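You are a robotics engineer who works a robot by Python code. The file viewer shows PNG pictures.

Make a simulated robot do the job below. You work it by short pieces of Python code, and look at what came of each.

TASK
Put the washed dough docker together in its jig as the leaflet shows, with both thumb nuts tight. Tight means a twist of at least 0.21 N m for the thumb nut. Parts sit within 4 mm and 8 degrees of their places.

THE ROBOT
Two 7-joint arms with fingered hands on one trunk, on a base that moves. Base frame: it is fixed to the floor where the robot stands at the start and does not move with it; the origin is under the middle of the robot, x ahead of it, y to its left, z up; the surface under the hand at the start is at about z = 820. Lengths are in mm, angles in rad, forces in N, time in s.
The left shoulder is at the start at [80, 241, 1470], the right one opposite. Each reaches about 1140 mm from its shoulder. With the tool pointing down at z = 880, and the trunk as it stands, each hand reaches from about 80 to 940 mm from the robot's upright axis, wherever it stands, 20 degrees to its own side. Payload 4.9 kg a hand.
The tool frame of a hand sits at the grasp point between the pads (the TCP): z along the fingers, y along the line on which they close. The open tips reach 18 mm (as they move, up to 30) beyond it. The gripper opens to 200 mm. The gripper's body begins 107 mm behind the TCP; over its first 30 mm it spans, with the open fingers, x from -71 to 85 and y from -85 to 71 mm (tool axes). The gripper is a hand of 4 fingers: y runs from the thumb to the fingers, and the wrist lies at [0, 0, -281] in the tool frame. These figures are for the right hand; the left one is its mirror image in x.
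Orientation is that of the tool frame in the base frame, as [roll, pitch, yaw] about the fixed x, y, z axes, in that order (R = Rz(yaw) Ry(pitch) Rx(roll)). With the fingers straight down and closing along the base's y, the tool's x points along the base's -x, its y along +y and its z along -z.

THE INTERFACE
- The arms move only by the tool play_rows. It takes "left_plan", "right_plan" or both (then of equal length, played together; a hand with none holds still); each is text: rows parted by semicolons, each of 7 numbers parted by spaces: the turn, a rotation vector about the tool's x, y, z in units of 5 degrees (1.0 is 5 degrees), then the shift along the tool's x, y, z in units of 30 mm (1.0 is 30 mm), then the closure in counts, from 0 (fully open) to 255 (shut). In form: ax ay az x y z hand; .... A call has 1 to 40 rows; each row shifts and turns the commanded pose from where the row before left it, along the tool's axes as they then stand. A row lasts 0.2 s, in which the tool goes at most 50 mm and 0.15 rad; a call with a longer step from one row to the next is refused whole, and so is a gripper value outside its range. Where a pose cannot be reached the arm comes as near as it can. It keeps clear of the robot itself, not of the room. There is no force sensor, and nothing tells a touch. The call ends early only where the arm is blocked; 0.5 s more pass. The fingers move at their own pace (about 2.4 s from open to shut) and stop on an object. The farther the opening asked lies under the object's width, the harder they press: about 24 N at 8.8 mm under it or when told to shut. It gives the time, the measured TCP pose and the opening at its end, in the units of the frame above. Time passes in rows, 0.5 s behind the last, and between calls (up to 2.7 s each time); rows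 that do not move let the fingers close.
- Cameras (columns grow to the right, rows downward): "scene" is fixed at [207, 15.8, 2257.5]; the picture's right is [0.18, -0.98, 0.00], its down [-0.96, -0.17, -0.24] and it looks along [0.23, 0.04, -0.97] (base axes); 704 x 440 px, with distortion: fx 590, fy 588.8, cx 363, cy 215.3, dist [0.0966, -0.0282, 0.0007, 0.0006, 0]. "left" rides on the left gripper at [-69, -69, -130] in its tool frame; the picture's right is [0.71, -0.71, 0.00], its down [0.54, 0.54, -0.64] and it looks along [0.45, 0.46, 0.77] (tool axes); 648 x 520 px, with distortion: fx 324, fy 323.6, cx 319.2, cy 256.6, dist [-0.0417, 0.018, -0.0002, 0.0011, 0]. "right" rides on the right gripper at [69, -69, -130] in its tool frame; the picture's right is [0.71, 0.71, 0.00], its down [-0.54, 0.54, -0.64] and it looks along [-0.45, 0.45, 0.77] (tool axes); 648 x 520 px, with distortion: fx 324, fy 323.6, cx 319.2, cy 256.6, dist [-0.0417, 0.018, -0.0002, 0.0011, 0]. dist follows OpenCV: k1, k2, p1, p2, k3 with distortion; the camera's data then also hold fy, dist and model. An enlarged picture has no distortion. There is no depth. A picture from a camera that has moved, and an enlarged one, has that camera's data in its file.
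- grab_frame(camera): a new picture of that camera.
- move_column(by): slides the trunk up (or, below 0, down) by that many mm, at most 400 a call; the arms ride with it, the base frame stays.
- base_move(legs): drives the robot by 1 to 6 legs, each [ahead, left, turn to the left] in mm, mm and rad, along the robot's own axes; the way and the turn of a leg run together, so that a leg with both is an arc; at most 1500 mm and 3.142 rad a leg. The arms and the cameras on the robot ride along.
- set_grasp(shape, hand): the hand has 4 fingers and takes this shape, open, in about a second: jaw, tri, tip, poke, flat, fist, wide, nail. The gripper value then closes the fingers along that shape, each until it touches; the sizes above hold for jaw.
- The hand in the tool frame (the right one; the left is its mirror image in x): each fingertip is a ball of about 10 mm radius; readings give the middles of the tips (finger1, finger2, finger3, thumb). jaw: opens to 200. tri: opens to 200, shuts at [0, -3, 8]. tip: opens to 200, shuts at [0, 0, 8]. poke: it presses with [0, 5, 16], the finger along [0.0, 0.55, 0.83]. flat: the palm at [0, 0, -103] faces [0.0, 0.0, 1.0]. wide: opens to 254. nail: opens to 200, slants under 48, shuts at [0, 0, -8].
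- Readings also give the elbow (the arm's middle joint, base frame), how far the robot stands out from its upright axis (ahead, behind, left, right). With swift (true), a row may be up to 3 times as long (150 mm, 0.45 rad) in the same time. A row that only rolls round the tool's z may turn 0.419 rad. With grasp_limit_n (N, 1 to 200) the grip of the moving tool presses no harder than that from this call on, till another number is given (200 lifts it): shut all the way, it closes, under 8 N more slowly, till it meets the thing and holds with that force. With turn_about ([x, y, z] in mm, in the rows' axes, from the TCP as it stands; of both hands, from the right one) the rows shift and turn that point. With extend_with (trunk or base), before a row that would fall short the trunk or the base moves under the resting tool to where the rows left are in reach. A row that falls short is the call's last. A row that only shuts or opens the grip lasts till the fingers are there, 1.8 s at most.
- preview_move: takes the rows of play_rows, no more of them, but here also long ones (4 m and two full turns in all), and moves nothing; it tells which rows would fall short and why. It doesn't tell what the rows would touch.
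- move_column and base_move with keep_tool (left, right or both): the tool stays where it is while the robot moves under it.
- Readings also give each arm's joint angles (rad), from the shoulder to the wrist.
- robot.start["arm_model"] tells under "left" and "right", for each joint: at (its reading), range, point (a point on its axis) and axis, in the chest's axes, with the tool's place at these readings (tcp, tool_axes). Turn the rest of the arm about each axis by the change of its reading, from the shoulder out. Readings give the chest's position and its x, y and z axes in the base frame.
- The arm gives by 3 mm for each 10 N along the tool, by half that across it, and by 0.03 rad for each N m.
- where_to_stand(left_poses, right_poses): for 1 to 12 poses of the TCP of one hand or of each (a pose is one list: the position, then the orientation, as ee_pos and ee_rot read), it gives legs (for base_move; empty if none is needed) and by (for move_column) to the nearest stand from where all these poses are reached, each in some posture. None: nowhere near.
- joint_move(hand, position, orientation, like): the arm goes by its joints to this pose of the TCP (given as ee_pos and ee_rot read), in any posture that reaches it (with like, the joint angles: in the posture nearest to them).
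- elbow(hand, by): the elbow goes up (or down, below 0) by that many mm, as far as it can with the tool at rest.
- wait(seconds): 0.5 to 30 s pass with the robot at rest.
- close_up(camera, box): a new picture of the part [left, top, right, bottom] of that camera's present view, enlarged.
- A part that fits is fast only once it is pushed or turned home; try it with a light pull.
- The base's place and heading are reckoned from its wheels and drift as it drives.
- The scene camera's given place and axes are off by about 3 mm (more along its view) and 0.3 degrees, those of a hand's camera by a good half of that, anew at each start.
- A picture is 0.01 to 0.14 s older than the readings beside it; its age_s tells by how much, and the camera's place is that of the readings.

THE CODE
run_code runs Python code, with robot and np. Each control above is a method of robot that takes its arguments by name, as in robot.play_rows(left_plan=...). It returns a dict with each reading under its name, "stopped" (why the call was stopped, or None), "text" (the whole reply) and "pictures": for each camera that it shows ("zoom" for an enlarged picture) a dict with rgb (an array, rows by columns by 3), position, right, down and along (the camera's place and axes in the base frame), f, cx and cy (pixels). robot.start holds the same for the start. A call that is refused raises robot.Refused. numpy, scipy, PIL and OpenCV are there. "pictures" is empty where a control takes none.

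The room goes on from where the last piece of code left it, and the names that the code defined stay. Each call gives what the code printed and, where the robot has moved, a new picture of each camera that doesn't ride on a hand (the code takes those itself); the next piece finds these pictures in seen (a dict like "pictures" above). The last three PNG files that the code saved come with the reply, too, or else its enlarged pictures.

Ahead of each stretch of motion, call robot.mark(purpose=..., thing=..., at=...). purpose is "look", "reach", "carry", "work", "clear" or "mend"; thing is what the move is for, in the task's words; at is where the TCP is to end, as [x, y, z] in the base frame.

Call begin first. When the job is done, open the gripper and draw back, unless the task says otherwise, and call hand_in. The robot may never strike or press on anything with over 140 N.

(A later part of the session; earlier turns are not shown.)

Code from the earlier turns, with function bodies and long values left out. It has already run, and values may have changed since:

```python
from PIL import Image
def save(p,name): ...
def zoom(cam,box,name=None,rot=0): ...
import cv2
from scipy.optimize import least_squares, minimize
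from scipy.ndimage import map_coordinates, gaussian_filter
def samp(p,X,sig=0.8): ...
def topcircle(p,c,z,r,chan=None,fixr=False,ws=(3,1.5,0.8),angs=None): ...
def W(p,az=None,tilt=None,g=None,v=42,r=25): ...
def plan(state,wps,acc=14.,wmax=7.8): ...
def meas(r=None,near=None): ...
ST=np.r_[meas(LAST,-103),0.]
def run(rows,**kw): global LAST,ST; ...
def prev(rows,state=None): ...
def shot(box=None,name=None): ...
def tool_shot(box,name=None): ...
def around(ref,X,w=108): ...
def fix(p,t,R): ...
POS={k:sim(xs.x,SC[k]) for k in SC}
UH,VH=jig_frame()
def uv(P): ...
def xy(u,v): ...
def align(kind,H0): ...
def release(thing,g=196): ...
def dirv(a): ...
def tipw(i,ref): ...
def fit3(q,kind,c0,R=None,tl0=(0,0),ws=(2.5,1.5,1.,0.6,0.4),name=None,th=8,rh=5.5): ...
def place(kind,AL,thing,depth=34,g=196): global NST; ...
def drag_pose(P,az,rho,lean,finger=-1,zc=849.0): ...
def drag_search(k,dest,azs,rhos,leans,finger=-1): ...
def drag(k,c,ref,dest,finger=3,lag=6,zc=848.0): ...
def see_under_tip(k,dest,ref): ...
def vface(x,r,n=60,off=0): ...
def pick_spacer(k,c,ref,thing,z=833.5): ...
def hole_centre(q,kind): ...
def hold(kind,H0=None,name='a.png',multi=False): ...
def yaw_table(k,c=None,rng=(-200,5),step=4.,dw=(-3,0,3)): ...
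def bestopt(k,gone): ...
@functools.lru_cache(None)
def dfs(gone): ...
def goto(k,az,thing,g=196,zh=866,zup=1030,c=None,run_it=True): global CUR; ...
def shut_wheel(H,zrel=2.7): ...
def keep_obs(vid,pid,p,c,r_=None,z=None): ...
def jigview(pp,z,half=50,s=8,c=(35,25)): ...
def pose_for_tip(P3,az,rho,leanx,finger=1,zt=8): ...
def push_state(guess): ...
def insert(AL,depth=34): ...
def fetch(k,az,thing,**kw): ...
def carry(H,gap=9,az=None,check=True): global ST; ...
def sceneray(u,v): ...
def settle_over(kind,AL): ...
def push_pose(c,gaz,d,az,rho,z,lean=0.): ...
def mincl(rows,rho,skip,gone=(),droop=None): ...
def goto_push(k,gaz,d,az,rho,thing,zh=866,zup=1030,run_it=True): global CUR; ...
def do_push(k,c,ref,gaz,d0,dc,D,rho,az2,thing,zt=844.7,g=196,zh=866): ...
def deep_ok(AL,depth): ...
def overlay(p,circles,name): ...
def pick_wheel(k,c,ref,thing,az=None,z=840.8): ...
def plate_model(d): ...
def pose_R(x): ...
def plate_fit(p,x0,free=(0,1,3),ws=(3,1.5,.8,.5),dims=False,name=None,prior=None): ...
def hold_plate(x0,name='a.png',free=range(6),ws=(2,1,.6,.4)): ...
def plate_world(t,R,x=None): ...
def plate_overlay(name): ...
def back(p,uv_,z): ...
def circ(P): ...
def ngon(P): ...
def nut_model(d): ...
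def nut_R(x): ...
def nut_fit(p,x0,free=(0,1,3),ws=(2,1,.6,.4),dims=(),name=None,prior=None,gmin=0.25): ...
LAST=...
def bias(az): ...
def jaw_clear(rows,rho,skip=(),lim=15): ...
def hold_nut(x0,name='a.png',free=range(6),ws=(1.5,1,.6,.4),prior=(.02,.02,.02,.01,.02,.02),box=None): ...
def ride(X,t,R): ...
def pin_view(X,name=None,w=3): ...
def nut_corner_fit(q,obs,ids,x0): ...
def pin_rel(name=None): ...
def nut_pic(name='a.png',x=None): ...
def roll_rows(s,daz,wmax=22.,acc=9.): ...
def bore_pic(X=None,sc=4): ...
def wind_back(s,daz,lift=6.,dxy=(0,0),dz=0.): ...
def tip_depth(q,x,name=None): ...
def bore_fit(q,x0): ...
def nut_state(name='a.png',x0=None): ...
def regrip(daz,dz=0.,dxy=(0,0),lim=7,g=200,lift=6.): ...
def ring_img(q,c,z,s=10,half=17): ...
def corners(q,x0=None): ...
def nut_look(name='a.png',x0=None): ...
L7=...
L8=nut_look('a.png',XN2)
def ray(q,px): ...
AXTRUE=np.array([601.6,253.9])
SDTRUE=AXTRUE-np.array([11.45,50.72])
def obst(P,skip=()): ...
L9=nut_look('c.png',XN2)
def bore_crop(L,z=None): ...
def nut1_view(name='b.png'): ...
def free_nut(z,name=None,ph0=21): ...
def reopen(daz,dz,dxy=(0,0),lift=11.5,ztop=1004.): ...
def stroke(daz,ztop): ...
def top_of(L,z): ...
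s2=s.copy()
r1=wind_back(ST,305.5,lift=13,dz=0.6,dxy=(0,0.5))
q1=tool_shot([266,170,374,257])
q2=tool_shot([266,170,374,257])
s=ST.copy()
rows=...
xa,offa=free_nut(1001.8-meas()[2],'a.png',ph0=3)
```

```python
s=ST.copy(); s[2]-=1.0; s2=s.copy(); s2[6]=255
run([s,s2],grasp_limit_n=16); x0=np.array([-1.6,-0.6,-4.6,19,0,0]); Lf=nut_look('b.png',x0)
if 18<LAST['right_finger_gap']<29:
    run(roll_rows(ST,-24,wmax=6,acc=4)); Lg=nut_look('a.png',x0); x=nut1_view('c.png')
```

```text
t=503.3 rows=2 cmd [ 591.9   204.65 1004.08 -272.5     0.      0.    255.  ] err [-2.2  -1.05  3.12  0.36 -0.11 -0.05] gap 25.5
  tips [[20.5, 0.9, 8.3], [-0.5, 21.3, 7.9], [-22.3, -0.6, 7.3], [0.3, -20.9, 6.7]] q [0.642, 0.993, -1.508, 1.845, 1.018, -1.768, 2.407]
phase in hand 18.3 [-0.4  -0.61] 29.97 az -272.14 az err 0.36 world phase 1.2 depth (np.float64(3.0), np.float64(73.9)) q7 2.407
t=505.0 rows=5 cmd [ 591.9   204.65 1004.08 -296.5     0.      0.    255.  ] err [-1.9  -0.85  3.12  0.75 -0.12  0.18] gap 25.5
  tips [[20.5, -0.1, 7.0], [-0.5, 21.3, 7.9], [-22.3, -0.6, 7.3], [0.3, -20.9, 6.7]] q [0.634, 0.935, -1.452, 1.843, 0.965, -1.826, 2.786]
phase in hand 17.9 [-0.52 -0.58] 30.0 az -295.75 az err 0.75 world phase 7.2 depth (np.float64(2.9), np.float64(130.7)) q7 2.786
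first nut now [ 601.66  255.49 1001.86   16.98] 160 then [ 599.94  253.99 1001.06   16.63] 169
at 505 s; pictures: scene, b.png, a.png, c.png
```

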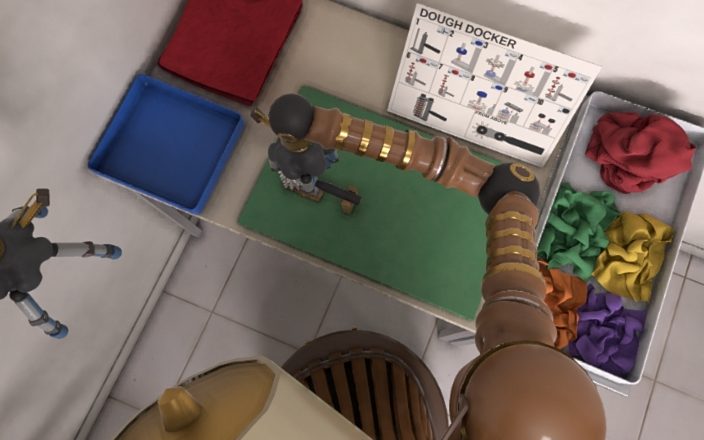

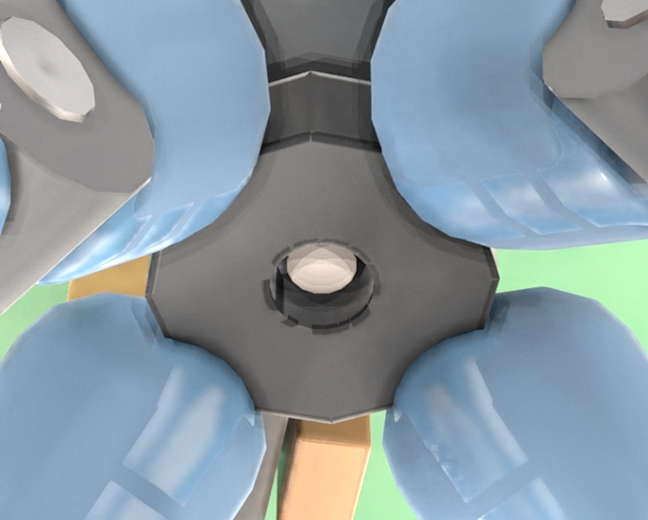

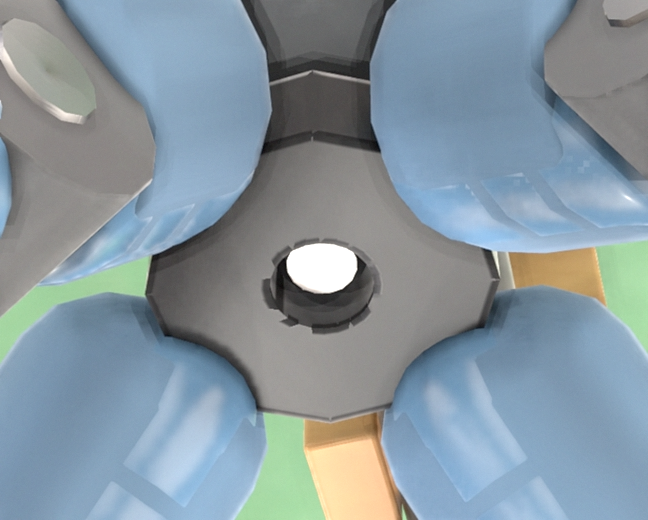

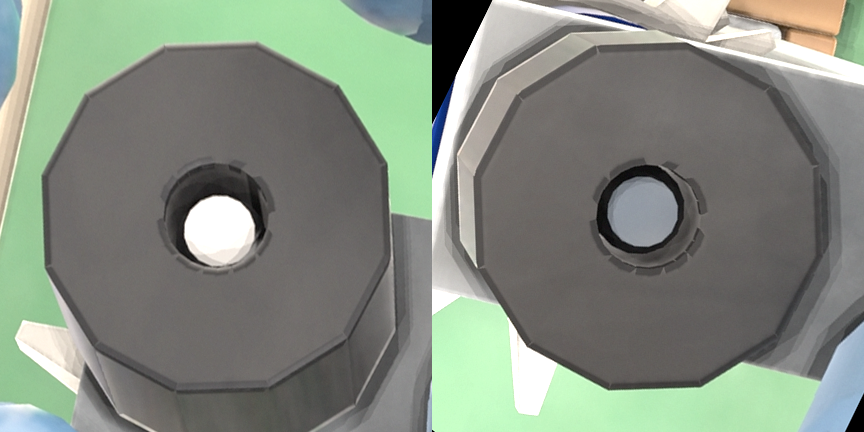

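```python
robot.mark(purpose='work',thing='second thumb nut, screwed down',at=[590,203,1017])
s=ST.copy(); s[6]=208; run([s],grasp_limit_n=7)
r0=[ST+np.r_[0,0,dz,0,0,0,0] for dz in (5,12)]
r1=wind_back(r0[-1],329.5,lift=8,dz=-5.6,dxy=(0,-0.4)); r1[:,6]=np.interp(np.arange(len(r1)),[1,11],[208,232]).round()
print(prev(np.r_[r0,r1])); run(np.r_[r0,r1]); q1=tool_shot([266,170,374,257]); save(q1,'b.png')
```

```text
t=507.1 rows=1 cmd [ 591.9   204.65 1004.08 -296.5     0.      0.    208.  ] err [-2.2  -1.15  4.22  0.69 -0.16  0.1 ] gap 36.4
  tips [[28.5, 0.3, 7.8], [0.6, 28.8, 7.6], [-28.7, 0.1, 8.6], [-0.4, -27.1, 7.8]] q [0.635, 0.934, -1.452, 1.847, 0.965, -1.826, 2.787]
every row is in reach
t=511.8 rows=21 cmd [ 591.9   204.25 1010.48   33.      0.      0.    232.  ] err [-2.9  -1.05  5.12  0.31 -0.23  0.01] gap 18.3
  tips [[18.2, -0.3, 8.0], [-0.4, 17.9, 7.2], [-18.3, -0.4, 7.6], [-0.5, -18.0, 8.8]] q [0.571, 1.499, -1.909, 1.852, 1.395, -1.269, -2.73]
at 512 s; pictures: scene, b.png
```

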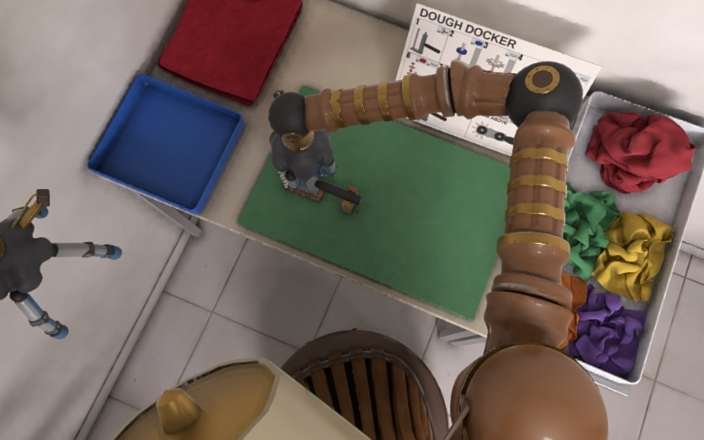

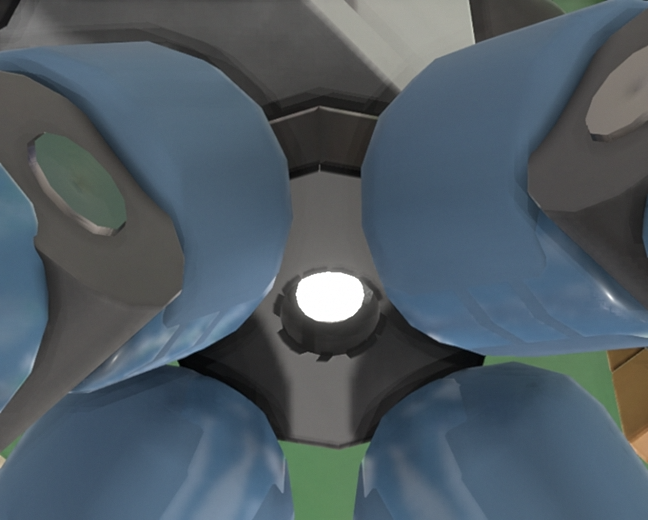

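```python
s=ST.copy(); s[2]-=1.6; s[3]-=3
rows=np.r_[[s],roll_rows(s,-327,wmax=22)]; run(rows)
q2=tool_shot([266,170,374,257]); save(q2,'a.png')
```

```text
t=515.9 rows=18 cmd [ 591.9   204.25 1008.88 -297.      0.      0.    232.  ] err [-2.5  -0.45  4.82  0.68  0.04  0.05] gap 17.0
  tips [[19.5, 1.0, 8.2], [0.9, 18.9, 7.9], [-20.3, -0.6, 9.4], [0.4, -18.5, 9.2]] q [0.632, 0.932, -1.435, 1.848, 0.97, -1.841, 2.793]
at 516 s; pictures: scene, a.png
```

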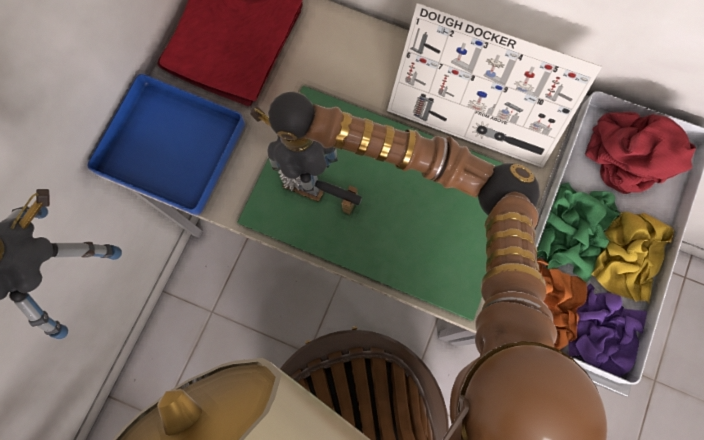

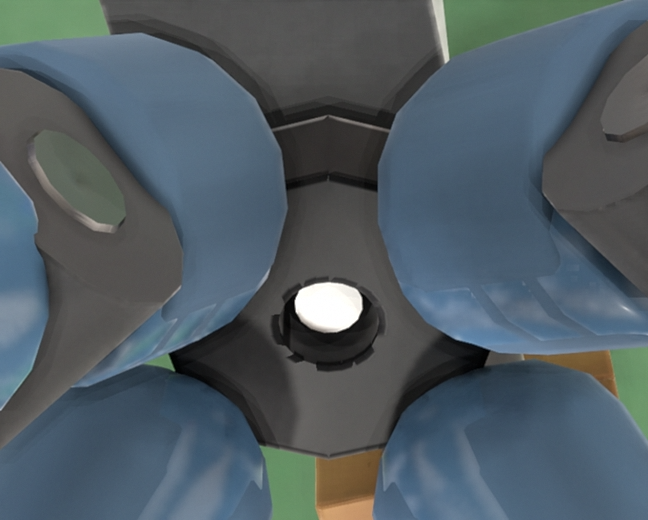

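```python
robot.mark(purpose='work',thing='second thumb nut, tightened',at=[590,203,1006])
s=ST.copy(); s[6]=204; s[2]+=2
rows=[s,s+np.r_[0,0,1,3,0,0,0],s+np.r_[0,0,1,11,0,0,0],s+np.r_[0,0.1,0,19,0,0,0],s+np.r_[0,0.3,-2.5,25,0,0,0],s+np.r_[0,0.4,-5,27,0,0,0],s+np.r_[0,0.4,-6.8,27,0,0,0]]
run(rows); xa,offa=free_nut(1001.8-meas()[2],'c.png',ph0=22)
if np.linalg.norm(offa)<2.5 and -6.5<xa[2]<-2.5:
    s2=ST.copy(); s2[6]=255
    run([s2],grasp_limit_n=16); x0=np.array([-1.6,-0.6,-4.6,19,0,0]); Lf=nut_look('b.png',x0)
    if 18<LAST['right_finger_gap']<29:
        run(roll_rows(ST,-28,wmax=6.5,acc=4)); Lg=nut_look('a.png',x0)
```

```text
t=517.5 rows=7 cmd [ 591.9   204.65 1004.08 -270.      0.      0.    204.  ] err [-3.2  -0.55  2.82  0.44 -0.35  0.02] gap 40.6
  tips [[29.5, -0.1, 8.0], [-0.8, 30.1, 7.7], [-30.7, -0.4, 8.3], [0.6, -29.5, 8.2]] q [0.642, 1.004, -1.513, 1.85, 1.023, -1.765, 2.374]
nut in hand [-1.18 -0.43 -5.41 18.76] 168 top z 1001.5 move hand by [-0.07 -0.31] tcp [ 589.09  204.82 1006.93]
t=518.6 rows=1 cmd [ 591.9   204.65 1004.08 -270.      0.      0.    255.  ] err [-2.1  -0.15  3.72  0.15 -0.43  0.02] gap 26.0
  tips [[20.5, 0.5, 8.0], [0.3, 22.1, 7.4], [-22.0, -0.5, 8.3], [-0.3, -20.2, 7.3]] q [0.642, 1.002, -1.515, 1.848, 1.021, -1.765, 2.375]
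phase in hand 20.0 [-0.91 -0.19] 29.83 az -269.85 az err 0.15 world phase 5.1 depth (np.float64(2.9), np.float64(77.2)) q7 2.375
t=520.3 rows=6 cmd [ 591.9   204.65 1004.08 -298.      0.      0.    255.  ] err [-1.9  -0.65  3.22  0.59 -0.3   0.  ] gap 26.0
  tips [[21.6, -1.3, 7.4], [3.1, 21.9, 7.4], [-21.5, 2.5, 7.2], [-0.3, -20.2, 7.3]] q [0.635, 0.93, -1.45, 1.848, 0.96, -1.827, 2.812]
phase in hand 3.6 [-1.4   0.16] 30.28 az -297.41 az err 0.59 world phase 21.2 depth (np.float64(2.95), np.float64(129.9)) q7 2.812
at 520 s; pictures: scene, c.png, b.png, a.png
```

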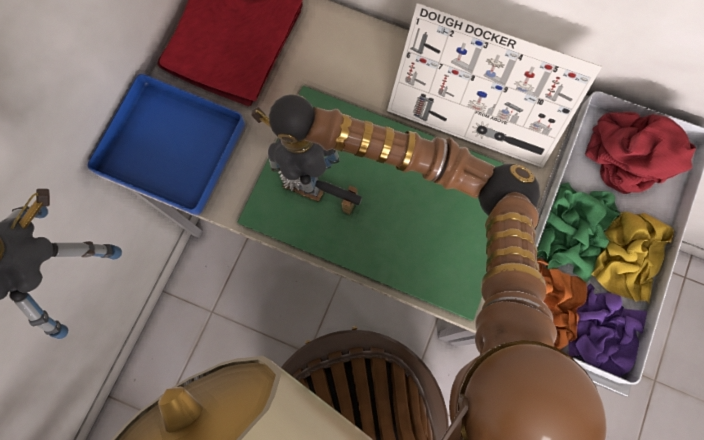

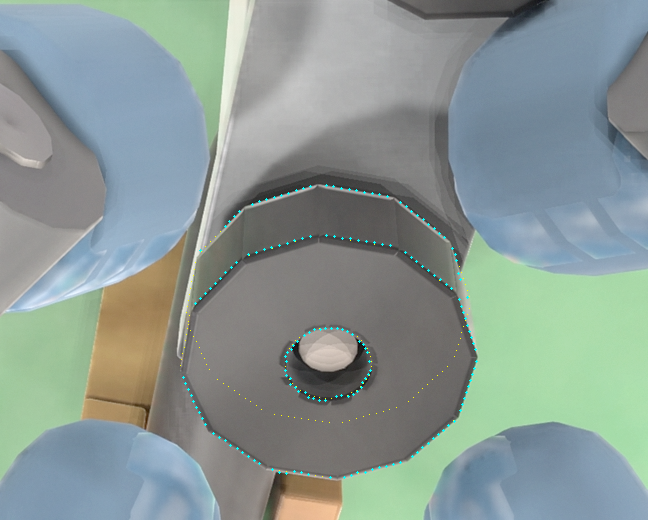

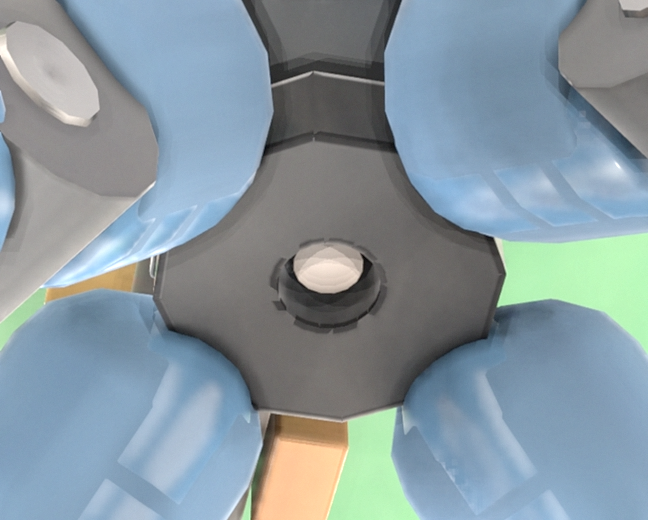

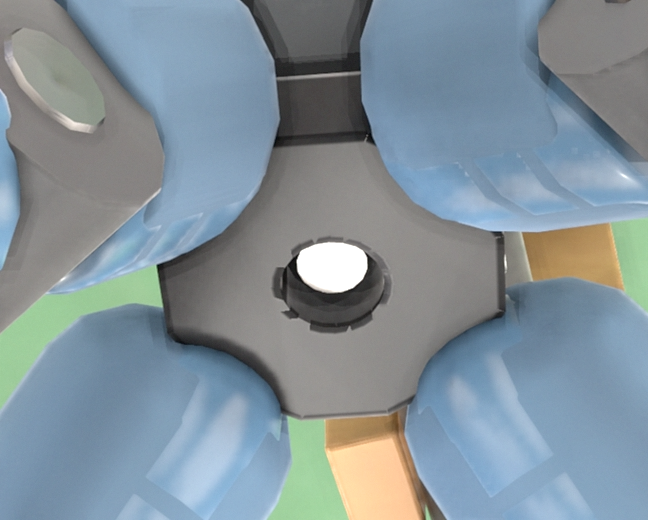

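```python
rows=roll_rows(ST,-7,wmax=3,acc=2); print(prev(rows))
run(rows); Lh=nut_look('a.png',x0); x=nut1_view('c.png'); FA=shot(name='b.png'); azA=meas()[3]
```

```text
every row is in reach
t=521.2 rows=3 cmd [ 591.9   204.65 1004.08 -305.      0.      0.    255.  ] err [-1.8  -0.45  3.32  1.06 -0.07 -0.22] gap 25.8
  tips [[19.8, 1.1, 6.5], [1.5, 21.7, 6.7], [-20.6, 0.4, 6.5], [-0.3, -20.2, 7.3]] q [0.634, 0.904, -1.428, 1.848, 0.939, -1.845, 2.909]
phase in hand 1.8 [-0.86 -0.07] 30.12 az -303.94 az err 1.06 world phase 12.9 depth (np.float64(2.85), np.float64(156.2)) q7 2.909
first nut now [ 601.8   255.   1002.13   16.85] 158 then [ 599.94  253.99 1001.06   16.63] 169
at 521 s; pictures: scene, a.png, c.png, b.png
```

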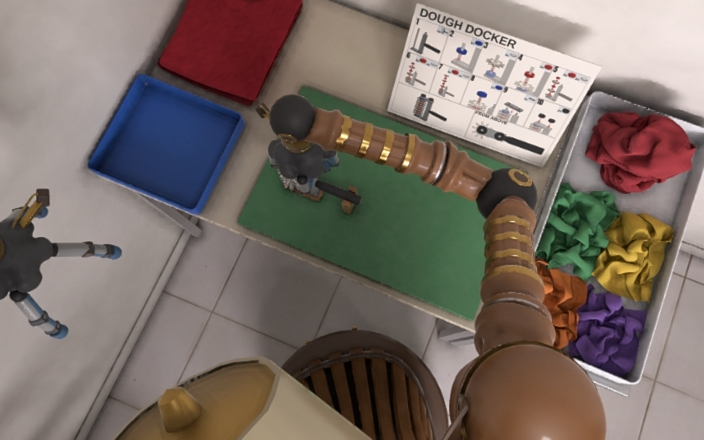

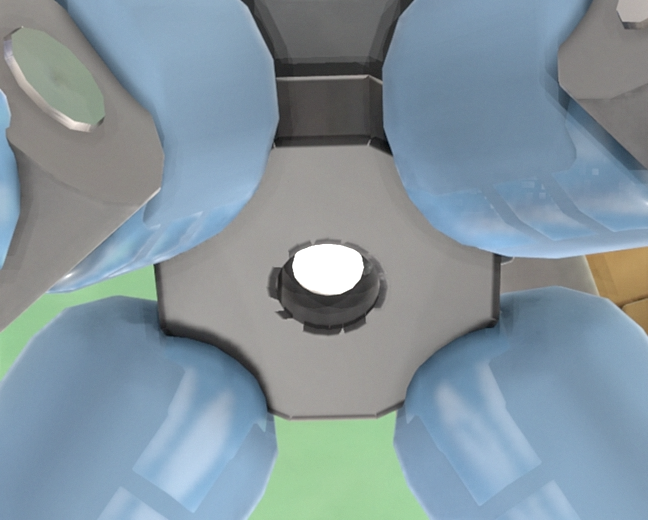

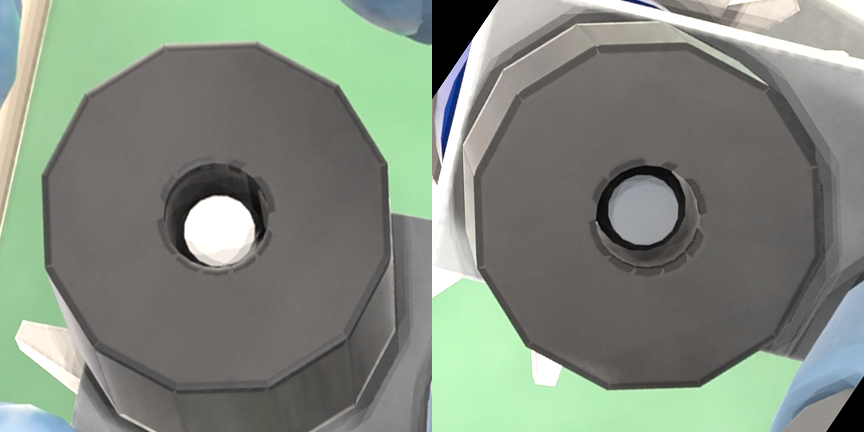

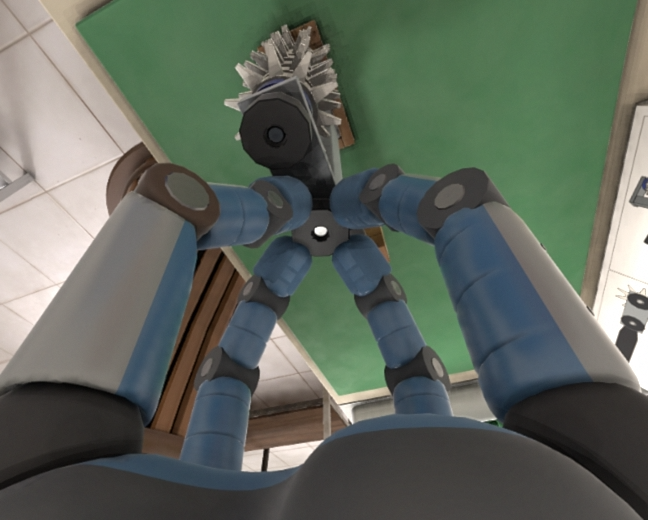

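```python
ZA=[zoom('right',b) for b in ([20,0,236,173],[380,20,596,193],[300,290,470,426])]; qA=LAST['right_joint angles']
s=ST.copy(); s[6]=215
run([s]); ZB=[zoom('right',b) for b in ([20,0,236,173],[380,20,596,193],[300,290,470,426])]; FB=shot(name='b.png'); Li=nut_look('a.png',x0)
print(np.array(LAST['right_joint angles'])-qA)
def rot_between(PA,PB):
    A=[];B=[]
    for a,b in zip(PA,PB):
        ga,gb=[cv2.cvtColor(np.asarray(p['rgb']).astype(np.uint8),cv2.COLOR_RGB2GRAY) for p in (a,b)]
        pts=cv2.goodFeaturesToTrack(cv2.GaussianBlur(ga,(0,0),1.5),60,0.03,15,blockSize=9)
        if pts is None: continue
        p2,st,er=cv2.calcOpticalFlowPyrLK(ga,gb,pts,None,winSize=(31,31),maxLevel=3)
        qa=fix(a,np.zeros(3),np.diag([-1.,1,-1]))
        for u,v,ok,e in zip(pts[:,0],p2[:,0],st[:,0],er[:,0]):
            if ok and e<8:
                da,db=ray(qa,u),ray(qa,v); o=np.array(qa['position']); Xa=o+da*(-175-o[2])/da[2]; Xb=o+db*(-175-o[2])/db[2]; A.append(Xa[:2]);B.append(Xb[:2])
    return np.array(A),np.array(B)
A,B=rot_between(ZA,ZB)
for a,b in zip(A,B):
    if np.linalg.norm(a)>90: print(a.round(0),(b-a).round(2),'deg',round(float(np.degrees(np.cross(a,b-a)/(a@a))),2))
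```

```text
t=522.1 rows=1 cmd [ 591.9   204.65 1004.08 -305.      0.      0.    215.  ] err [-2.1  -0.05  3.52  0.31 -0.09 -0.17] gap 32.6
  tips [[23.3, -0.8, 6.7], [1.5, 24.4, 7.0], [-24.2, 1.1, 6.8], [0.2, -22.8, 6.4]] q [0.632, 0.904, -1.424, 1.847, 0.939, -1.848, 2.92]
phase in hand 4.6 [-1.09  0.19] 29.85 az -304.69 az err 0.31 world phase 14.9 depth (np.float64(2.9), np.float64(117.0)) q7 2.92
[-0.    0.    0.   -0.    0.   -0.    0.01]
[ 152. -116.] [0.54 2.37] deg 0.66
[ 129. -108.] [0.9  1.96] deg 0.71
[138. -87.] [-3.14 -6.98] deg -2.66
[  89. -201.] [2.23 1.4 ] deg 0.68
[ 164. -119.] [0.66 2.51] deg 0.68
[ 112. -213.] [1.89 1.83] deg 0.6
[ 182. -117.] [-1.75  2.57] deg 0.32
[  79. -187.] [2.04 1.26] deg 0.67
[ 168. -152.] [4.38 4.38] deg 1.56
[ 110. -210.] [1.81 1.88] deg 0.6
[  72. -185.] [1.97 1.23] deg 0.66
[128. -79.] [-0.95 -7.69] deg -2.68
[-26.  93.] [-7.25 -0.24] deg 4.16
[-84. 148.] [-10.36   0.84] deg 2.89
[-60. 148.] [-10.49   0.66] deg 3.39
[-43. 124.] [-8.91  0.4 ] deg 3.61
[-84. 161.] [-10.55   0.66] deg 2.85
[-19.  92.] [-7.61 -0.02] deg 4.53
[-41. 138.] [-9.98  0.25] deg 3.79
[-50. 124.] [-8.93  0.39] deg 3.48
[-80. 138.] [-10.02   0.68] deg 2.99
[-59. 155.] [-10.67   0.6 ] deg 3.37
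[-30. 128.] [-11.9   -0.07] deg 5.06
[-71. 130.] [-9.61  0.49] deg 3.18
[-54. 139.] [-10.1    0.34] deg 3.56
[-11.  91.] [-7.69 -0.04] deg 4.8
[-18. 110.] [-7.86  0.41] deg 3.96
[ 1. 94.] [-7.68  0.11] deg 4.66
[-47. 137.] [-9.6   0.27] deg 3.56
[394. 497.] [-9.86 -0.25] deg 0.68
[360. 418.] [-6.95  3.3 ] deg 0.77
[388. 475.] [-7.59  4.45] deg 0.81
[380. 388.] [-6.98  4.02] deg 0.82
[339. 429.] [-7.02  3.05] deg 0.78
[134. 403.] [ 0.21 11.01] deg 0.44
[245. 420.] [-4.67  1.41] deg 0.56
[142. 470.] [-4.48 -0.54] deg 0.48
[124. 193.] [-0.39  7.34] deg 1.08
[153. 495.] [-4.95 -0.37] deg 0.51
[362. 369.] [-6.62  3.94] deg 0.83
[269. 470.] [-5.87  1.88] deg 0.64
[301. 522.] [-4.52  3.16] deg 0.52
[154. 464.] [ 0.3  11.96] deg 0.41
[128. 363.] [ 0.14 10.32] deg 0.49
[329. 382.] [-6.28  2.98] deg 0.76
[110. 200.] [-0.47  7.49] deg 1.01
[194. 379.] [0.36 9.92] deg 0.56
[347. 446.] [-7.36  2.98] deg 0.77
[373. 437.] [-7.62  3.01] deg 0.77
[368. 400.] [-7.13  3.78] deg 0.82
[304. 283.] [-4.83  3.35] deg 0.79
[321. 433.] [-6.62  2.68] deg 0.74
[176. 520.] [ 0.15 10.63] deg 0.34
[347. 379.] [-5.99  4.23] deg 0.81
[200. 359.] [ 0.21 10.09] deg 0.66
[ 81. 235.] [-0.25  7.74] deg 0.64
[171. 469.] [-0.21 10.07] deg 0.42
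[247. 449.] [-0.82  8.65] deg 0.55
[ 85. 256.] [-0.2   8.04] deg 0.58
[221. 620.] [-2.51  3.97] deg 0.32
at 522 s; pictures: scene, b.png, a.png
```

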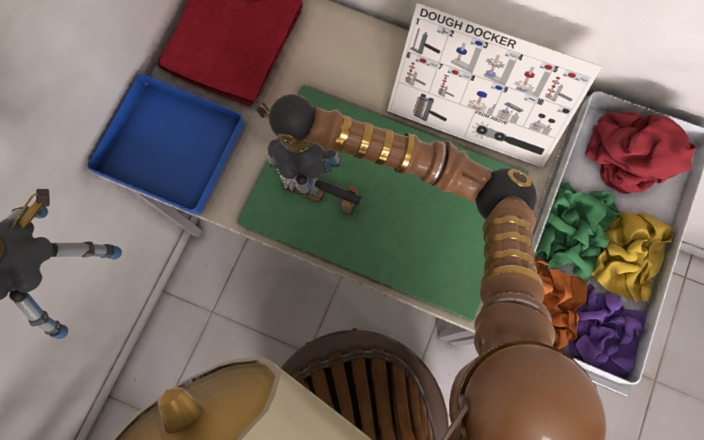

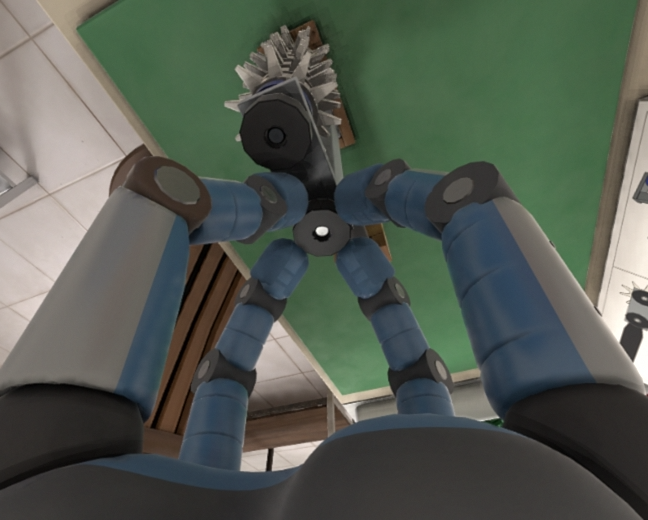

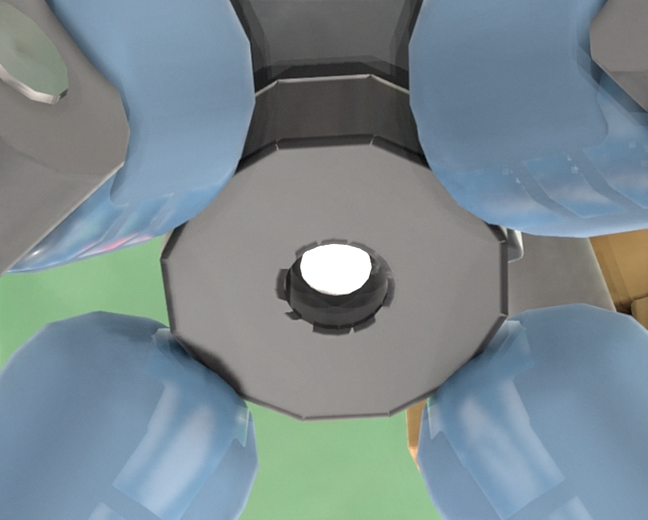

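```python
def world_ring(L,c,z,s=24,half=7.5):
    q=L['q']; b,r,e=topcircle(q,c,z,4.32,None,ws=(1.5,1,.6),fixr=True); n=int(2*half*s); g=(np.arange(n)-(n-1)/2)/s
    a=np.radians(-(L['az']+135)); Rz=np.array([[np.cos(a),-np.sin(a)],[np.sin(a),np.cos(a)]])
    D=np.stack([-g[:,None]+0*g[None,:],-g[None,:]+0*g[:,None]],-1)@Rz.T+b
    im=np.nan_to_num(samp(q,np.concatenate([D,np.full((n,n,1),z)],-1),0.7)); m=np.median(im[:20,:20]); return (255*np.clip(im/m*0.6,0,1)).astype(np.uint8)
Image.fromarray(np.hstack([world_ring(L7,[-1.4,-1.2],-4.8),world_ring(L8,[-1.4,-0.8],-4.8),world_ring(L9,[-2.2,-1.3],-5.1)])).save('a.png')
Image.fromarray(np.hstack([world_ring(Lf,[-.9,-.2],-4.6),world_ring(Lg,[-1.4,0.1],-4.6),world_ring(Li,[-1.1,0.2],-4.6)])).save('b.png')
for L,z in ((L7,-4.8),(L8,-4.8),(L9,-5.1)):
    ph,c,D=corners(L['q'],np.array([-1.5,-1.0,z,0,0,0])); print(ph,c,D,round((ph+L['az']+135)%30,1))
```

```text
24.7 [-0.71 -1.06] 29.62 16.4
20.0 [-0.99 -0.63] 29.83 17.8
19.9 [-2.31 -1.32] 29.55 16.7
at 522 s; pictures: a.png, b.png
```

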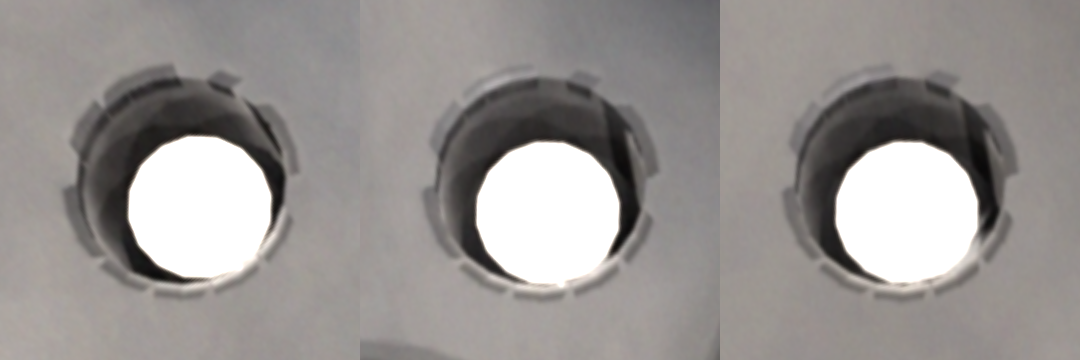

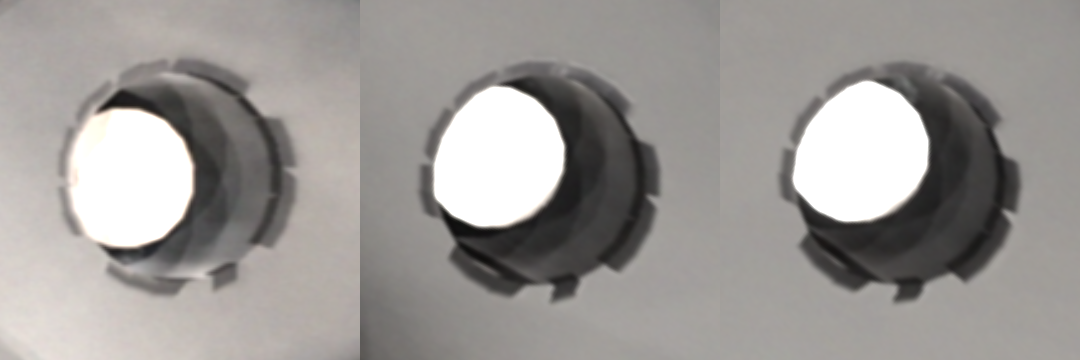

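```python
POS.pop('n2',None)
_obst6=obst
def obst(P,skip=()):
    D=_obst6(P,skip); D['nut2']=np.hypot(np.maximum(np.linalg.norm(P[:,:2]-SDTRUE,axis=1)-15,0),np.maximum(abs(P[:,2]-996.5)-5.5,0)); return D
ST[:3]=meas()[:3]
tg=np.r_[xy(26,-117),984]
wps=[W(ST[:3]+[0,0,34],v=12,r=12),W(np.r_[xy(35,-75),1036],az=-225,g=190,v=30,r=35),W(tg,az=-192.5,v=24)]
rows=plan(ST,wps,acc=8); rows[:3,6]=215; cl=jaw_clear(rows[3:],36,(),20); pv=prev(rows); print(len(rows),cl,pv,rows[:5].round(1))
if min([v[0] for v in cl.values()]+[9])>=6 and 'every row' in pv:
    robot.mark(purpose='clear',thing='thumb nuts; draw back and see their seats',at=tg.tolist())
    run(rows,grasp_limit_n=200); ref=shot(name='c.png')
    SV=[shot(around(ref,np.r_[X,990],w=108),nm) for X,nm in ((AXTRUE,'a.png'),(SDTRUE,'b.png'))]
```

```text
19 {'nut2': (17.9, 'f2', 6)} every row is in reach [[ 589.8  204.6 1014.3 -305.     0.     0.   215. ]
 [ 589.8  204.6 1025.9 -305.     0.     0.   215. ]
 [ 588.7  205.1 1039.2 -303.7    0.     0.   215. ]
 [ 582.7  207.7 1041.  -296.9    0.     0.   212.5]
 [ 576.   210.5 1040.5 -289.3    0.     0.   210.1]]
t=526.4 rows=19 cmd [ 480.55  252.64  984.   -192.5     0.      0.    190.  ] err [-0.85 -0.54 -1.1   0.28 -0.08 -0.05] gap 51.2
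  tips [[34.6, -0.1, 8.4], [0.1, 34.9, 7.9], [-34.5, 0.3, 8.2], [0.2, -34.2, 8.2]] q [0.482, 1.187, -1.758, 1.922, 1.141, -1.534, 1.37]
at 526 s; pictures: scene, c.png, a.png, b.png
```

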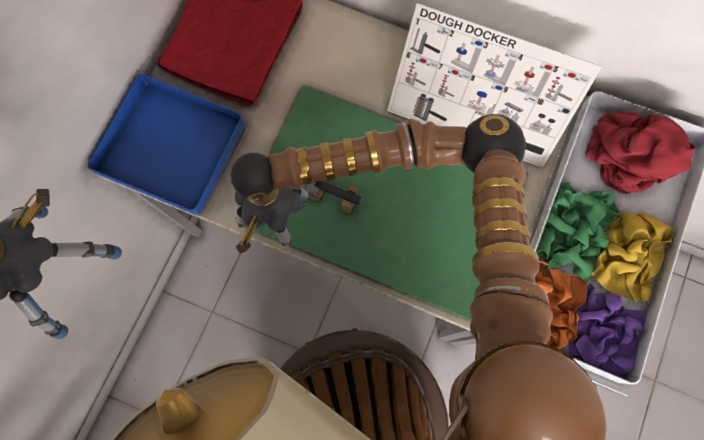

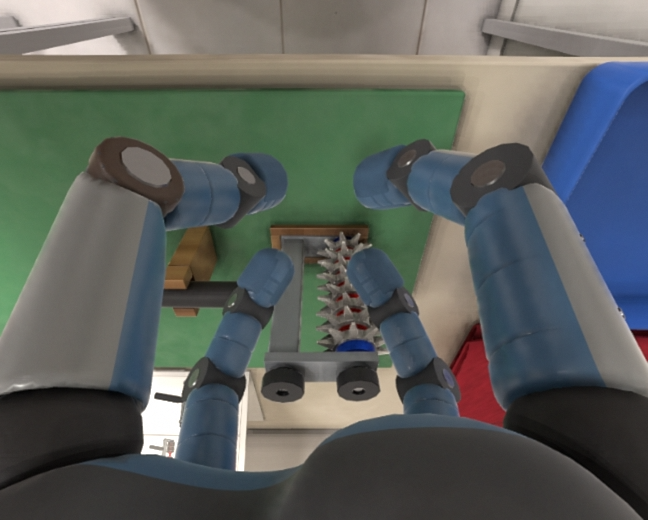

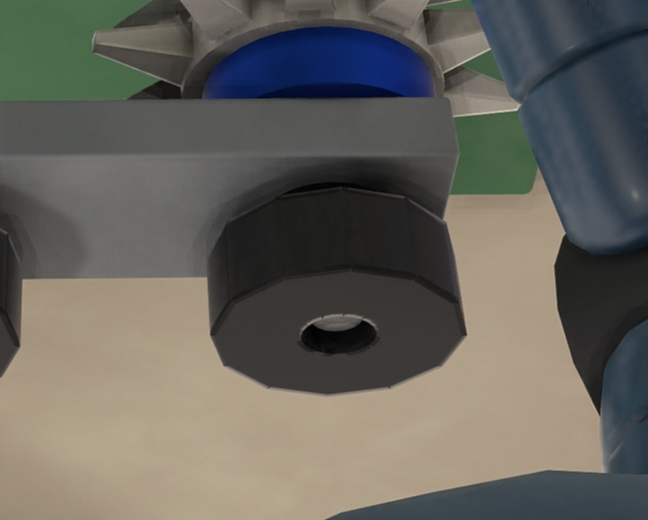

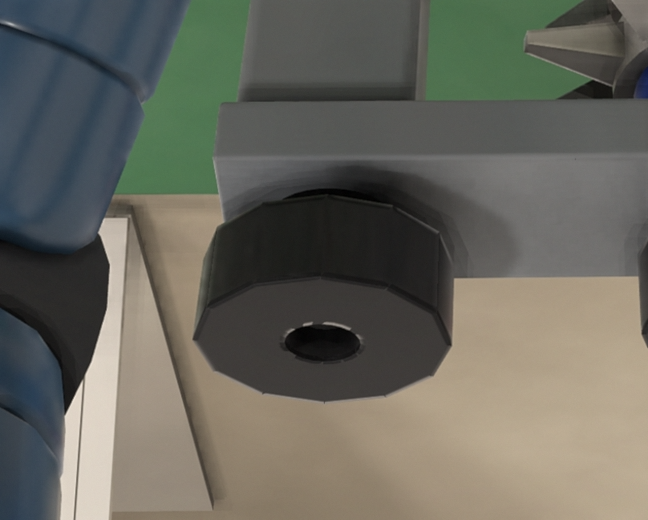

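```python
def avg_shot(box,n=4):
    ps=[shot(box) for i in range(n)]; q=dict(ps[0]); q['rgb']=np.mean([np.asarray(p['rgb']).astype(float) for p in ps],0); return q
SV=[avg_shot(around(ref,np.r_[X,990],w=108)) for X in (AXTRUE,SDTRUE)]
tiles=[]
for p,x0_ in zip(SV,(185,180)):
    cr=p['rgb'][135:235,x0_:x0_+300]; cr=255*np.clip(cr/110,0,1)**0.6
    t=np.asarray(Image.fromarray(cr.astype(np.uint8)).resize((1200,400),Image.BICUBIC)).copy()
    for g in range(0,400,40): cv2.line(t,(0,g),(6,g),(255,255,0),1); cv2.putText(t,str(135+g//4),(8,g+4),0,0.4,(255,255,0),1)
    for g in range(0,1200,80): cv2.line(t,(g,0),(g,6),(255,255,0),1); cv2.putText(t,str(x0_+g//4),(g-10,18),0,0.4,(255,255,0),1)
    tiles.append(t)
Image.fromarray(np.vstack(tiles)).save('a.png')
p=shot([250,215,430,410][:4],'b.png')
```

```text
at 526 s; pictures: a.png, b.png
```

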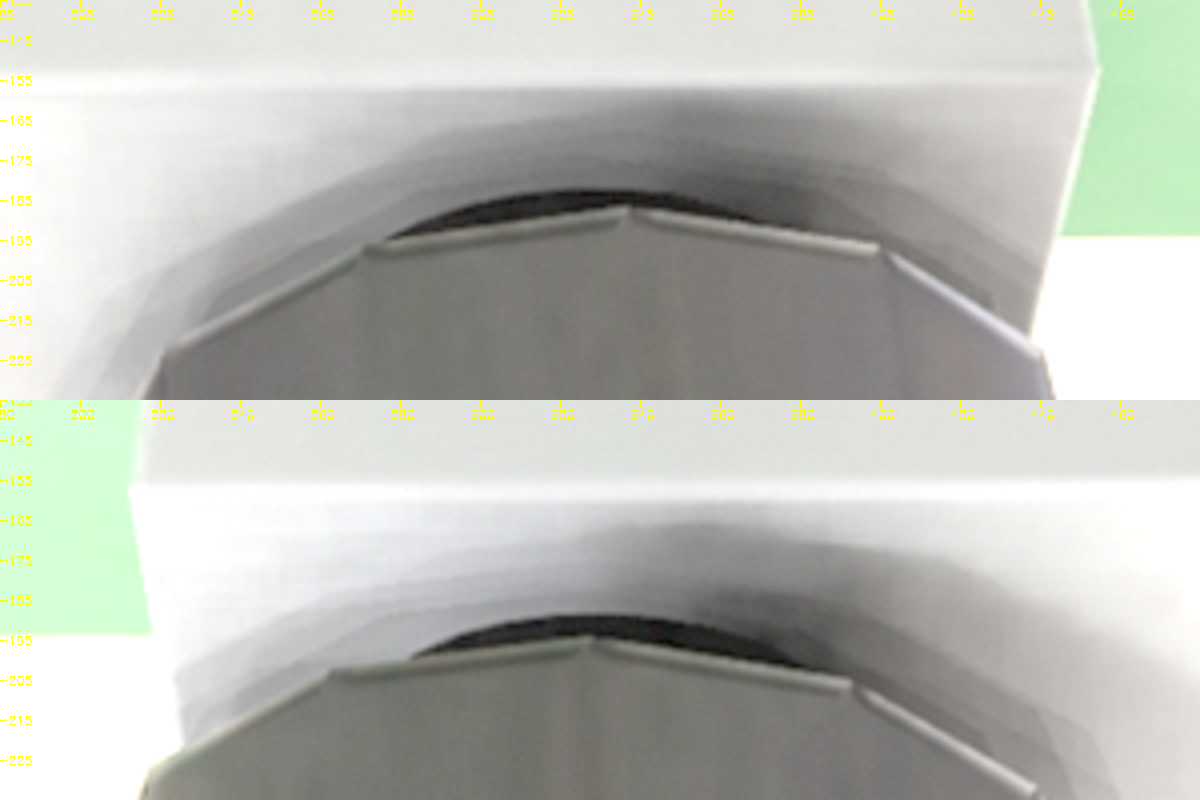

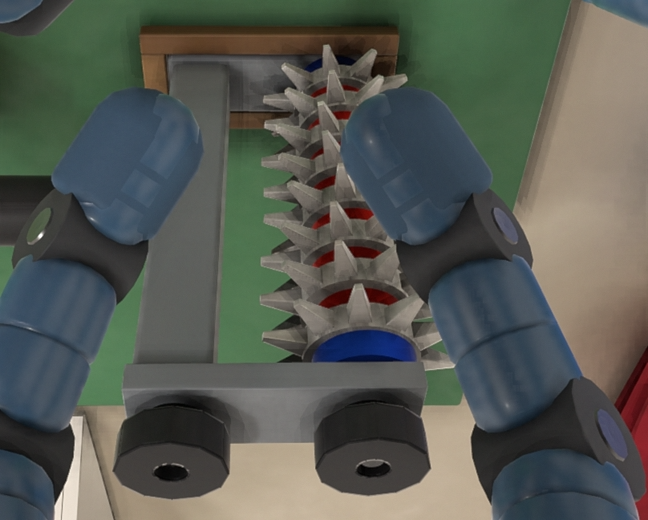

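```python
arc=[(np.array([(385,238),(450,208),(520,195),(590,190),(660,194),(720,207),(775,225)],float)-1.5)/4+[185,135],(np.array([(412,657),(470,630),(530,618),(600,615),(660,618),(720,632),(780,652),(810,668)],float)-[1.5,401.5])/4+[180,135]]
def subedge(p,cols,r0,r1,sign):
    g=p['rgb'].mean(-1); out=[]
    for c in cols:
        pr=gaussian_filter(g[r0:r1,c-2:c+3].mean(1),0.7); d=sign*np.gradient(pr); j=d[1:-1].argmax()+1
        out.append((c,r0+j+0.5*(d[j-1]-d[j+1])/(d[j-1]-2*d[j]+d[j+1])))
    return np.array(out)
arc=[subedge(SV[0],range(292,368,4),176,197,-1),subedge(SV[1],range(294,372,4),182,203,-1)]
o=np.array(SV[0]['position']); res=[]
for p,a,X,ph in zip(SV,arc,(AXTRUE,SDTRUE),(16.8,14.9)):
    c=X+bias(-192.5); best=None
    for z in (1000.5,1001.5,1002.5):
        r=nut_fit(p,[*c,z,ph,0,0],free=(0,1,2,3),ws=(1.5,1,.6,.4),prior=(.0,.0,.0,.01,1,1),gmin=0.12)
        if best is None or r[3]>best[3]: best=r
    x=best[0]; print('nut',x[:4],best[2],best[3])
    # fix the range by the pin's place
    d=x[:3]-o; k=((c-o[:2])@VH)/(d[:2]@VH); xc=o+d*k; print('  on the pin line',xc)
    s=least_squares(lambda v:np.linalg.norm(back(p,a,v[1])-xc[:2]-v[2]*UH,axis=1)-v[0],[8,986,0]); print('  collar R, z, du',s.x,np.std(s.fun))
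    res.append((xc,a))
    for R_ in (7,8,9):
        s=least_squares(lambda v:np.linalg.norm(back(p,a,v[0])-xc[:2]-v[1]*UH,axis=1)-R_,[986,0]); print('  R',R_,'z',s.x[0].round(2),np.std(s.fun).round(3))
e1=subedge(SV[0],range(30,200,20),268,286,1); e2=subedge(SV[1],range(470,630,20),268,286,1)
b1=subedge(SV[0],range(215,420,20),90,106,1); b2=subedge(SV[1],range(430,520,20),92,108,1)
for nm,p,e_,vv in (('far top edge',SV[0],e1,14),('far top edge',SV[1],e2,14),('near bottom edge',SV[0],b1,-14),('near bottom edge',SV[1],b2,-14)):
    out=[]
    for px in e_:
        d=ray(p,px); c=AXTRUE+bias(-192.5); t=(vv+(c-o[:2])@VH)/(d[:2]@VH); X=o+t*d; out.append(((X[:2]-c)@UH,X[2]))
    print(nm,np.array(out).round(2)[::2].tolist())
```

```text
nut [ 599.17  254.73 1000.64   17.52] 0.064573540646167 143
  on the pin line [ 600.38  254.63 1000.02]
  collar R, z, du [  5.26 983.55   0.29] 0.23216218743207137
  R 7 z 984.73 0.313
  R 8 z 985.38 0.368
  R 9 z 986.02 0.413
nut [ 588.03  203.94 1001.47   14.33] 0.05493684399503971 152
  on the pin line [ 588.87  203.65 1001.02]
  collar R, z, du [  7.28 985.74  -0.07] 0.7160474034199883
  R 7 z 985.56 0.716
  R 8 z 986.21 0.716
  R 9 z 986.85 0.718
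far top edge [[36.86, 985.51], [31.77, 985.45], [26.68, 985.43], [21.58, 985.35], [16.48, 985.31]]
far top edge [[35.78, 985.47], [30.68, 985.38], [25.58, 985.36], [20.47, 985.3]]
near bottom edge [[14.1, 977.75], [9.25, 977.68], [4.41, 977.66], [-0.44, 977.63], [-5.3, 977.53], [-10.15, 977.5]]
near bottom edge [[40.27, 978.25], [35.44, 978.33], [30.6, 978.26]]
at 526 s; pictures: none, as the robot has not moved
```

```python
ST[:3]=ref['t']; az=-184.; c=SDTRUE+[0.3,0.2]
wps=[W(np.r_[xy(32,-100),1034],g=204,v=20,r=30),W(np.r_[c,1036],az=az,v=26,r=12),W(np.r_[c,1022],v=9)]
rows=plan(ST,wps,acc=8); cl=jaw_clear(rows,33,(),15); pv=prev(rows); print(len(rows),cl,pv)
if min([v[0] for v in cl.values()]+[9])>=4 and 'every row' in pv:
    robot.mark(purpose='reach',thing='second thumb nut, for its last twist',at=np.r_[c,1007].tolist())
    run(rows); xa,offa=free_nut(1001.8-meas()[2],'a.png',ph0=4)
```

```text
10 {'nut1': (11.9, 'f2', 9), 'nut2': (11.3, 'th', 9)} every row is in reach
t=528.7 rows=10 cmd [ 590.45  203.38 1022.   -184.      0.      0.    204.  ] err [-2.25 -1.78 -1.    0.44  0.14 -0.11] gap 41.1
  tips [[30.6, 0.2, 8.5], [0.0, 30.0, 8.3], [-30.6, -0.2, 8.4], [-0.1, -29.6, 7.1]] q [0.637, 1.283, -1.712, 1.866, 1.253, -1.518, 0.991]
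nut in hand [ -2.52  -0.12 -19.18   3.05] 177 top z 1002.1 move hand by [-0.34  1.12] tcp [ 589.13  201.38 1021.29]
at 529 s; pictures: scene, a.png
```

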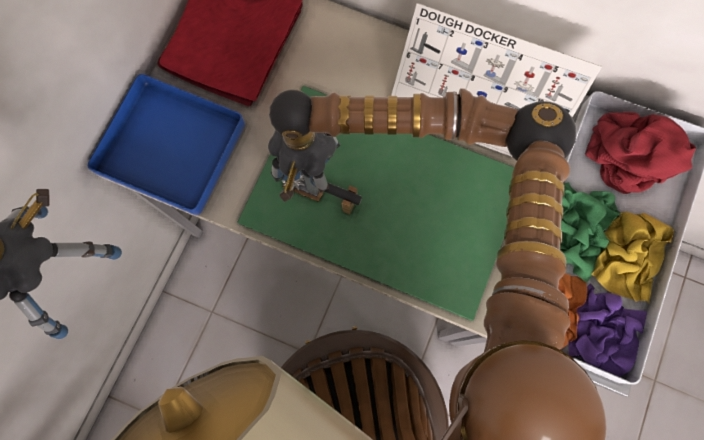

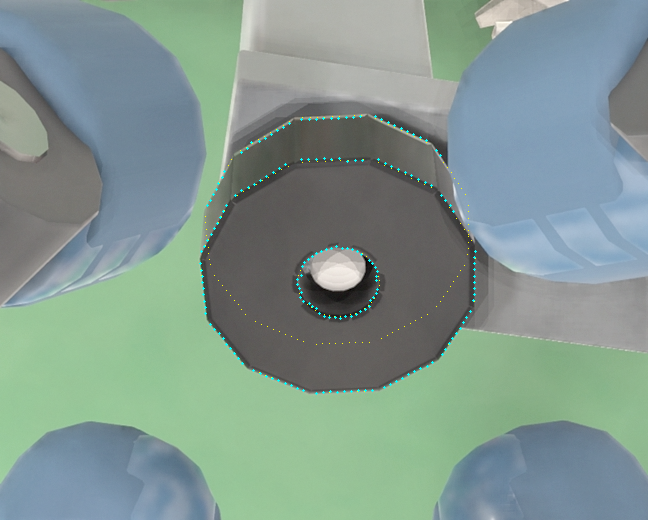

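```python
def last_twist(xa,offa,thing,ztop_in=-4.7,daz=-26,lim=16):
    tg=ST[:3]+np.r_[offa,xa[2]-ztop_in]
    r1=plan(ST,[W(tg+[0,0,5],v=6,r=2),W(tg,v=3.5)]); run(r1)
    xb,offb=free_nut(ztop_in,'c.png',ph0=xa[3])
    if np.linalg.norm(offb)>2.5 or not -7.2<xb[2]<-2.8: print('CHECK'); return None
    s=ST.copy(); s[2]+=np.clip(xb[2]-ztop_in,-2,0.0); s2=s.copy(); s2[6]=255
    run([s,s2],grasp_limit_n=lim); x0=np.array([-1.6,-0.6,ztop_in,15,0,0]); La=nut_look('b.png',x0)
    if not 18<LAST['right_finger_gap']<29: print('CHECK grip'); return None
    robot.mark(purpose='work',thing=thing,at=ST[:3].tolist())
    run(roll_rows(ST,daz,wmax=5,acc=3)); Lb=nut_look('a.png',x0); return La,Lb
o2=last_twist(xa,offa,'second thumb nut, tightened')
```

```text
t=530.0 rows=4 cmd [ 590.11  204.5  1007.52 -184.      0.      0.    204.  ] err [-0.91 -0.8   0.98  0.44  0.12 -0.28] gap 41.1
  tips [[30.6, 0.2, 8.5], [0.0, 30.0, 8.3], [-30.6, -0.2, 8.4], [-0.1, -29.6, 7.1]] q [0.634, 1.265, -1.726, 1.85, 1.23, -1.504, 0.986]
nut in hand [-1.79 -1.69 -5.39  3.02] 190 top z 1002.5 move hand by [-1.04 -0.45] tcp [ 589.75  203.89 1007.93]
t=531.7 rows=2 cmd [ 590.11  204.5  1006.83 -184.      0.      0.    255.  ] err [-1.01 -1.1  -0.93  0.67  0.05 -0.19] gap 23.7
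  tips [[21.3, 0.5, 7.0], [0.4, 20.9, 7.5], [-21.1, 0.5, 6.7], [-0.8, -20.0, 8.4]] q [0.634, 1.265, -1.728, 1.848, 1.232, -1.504, 0.984]
phase in hand 2.1 [-1.39 -0.61] 30.0 az -183.33 az err 0.67 world phase 13.8 depth (np.float64(2.85), np.float64(131.4)) q7 0.984
t=533.4 rows=6 cmd [ 590.11  204.5  1006.83 -210.      0.      0.    255.  ] err [-0.61 -0.9   1.07  0.88  0.12 -0.09] gap 22.9
  tips [[21.7, -0.7, 7.6], [1.9, 21.8, 8.2], [-21.1, 2.5, 7.2], [-0.8, -20.0, 8.4]] q [0.639, 1.222, -1.691, 1.848, 1.203, -1.552, 1.415]
phase in hand 8.1 [-2.01 -0.44] 30.1 az -209.12 az err 0.88 world phase 24.0 depth (np.float64(2.85), np.float64(142.8)) q7 1.415
at 533 s; pictures: scene, c.png, b.png, a.png
```

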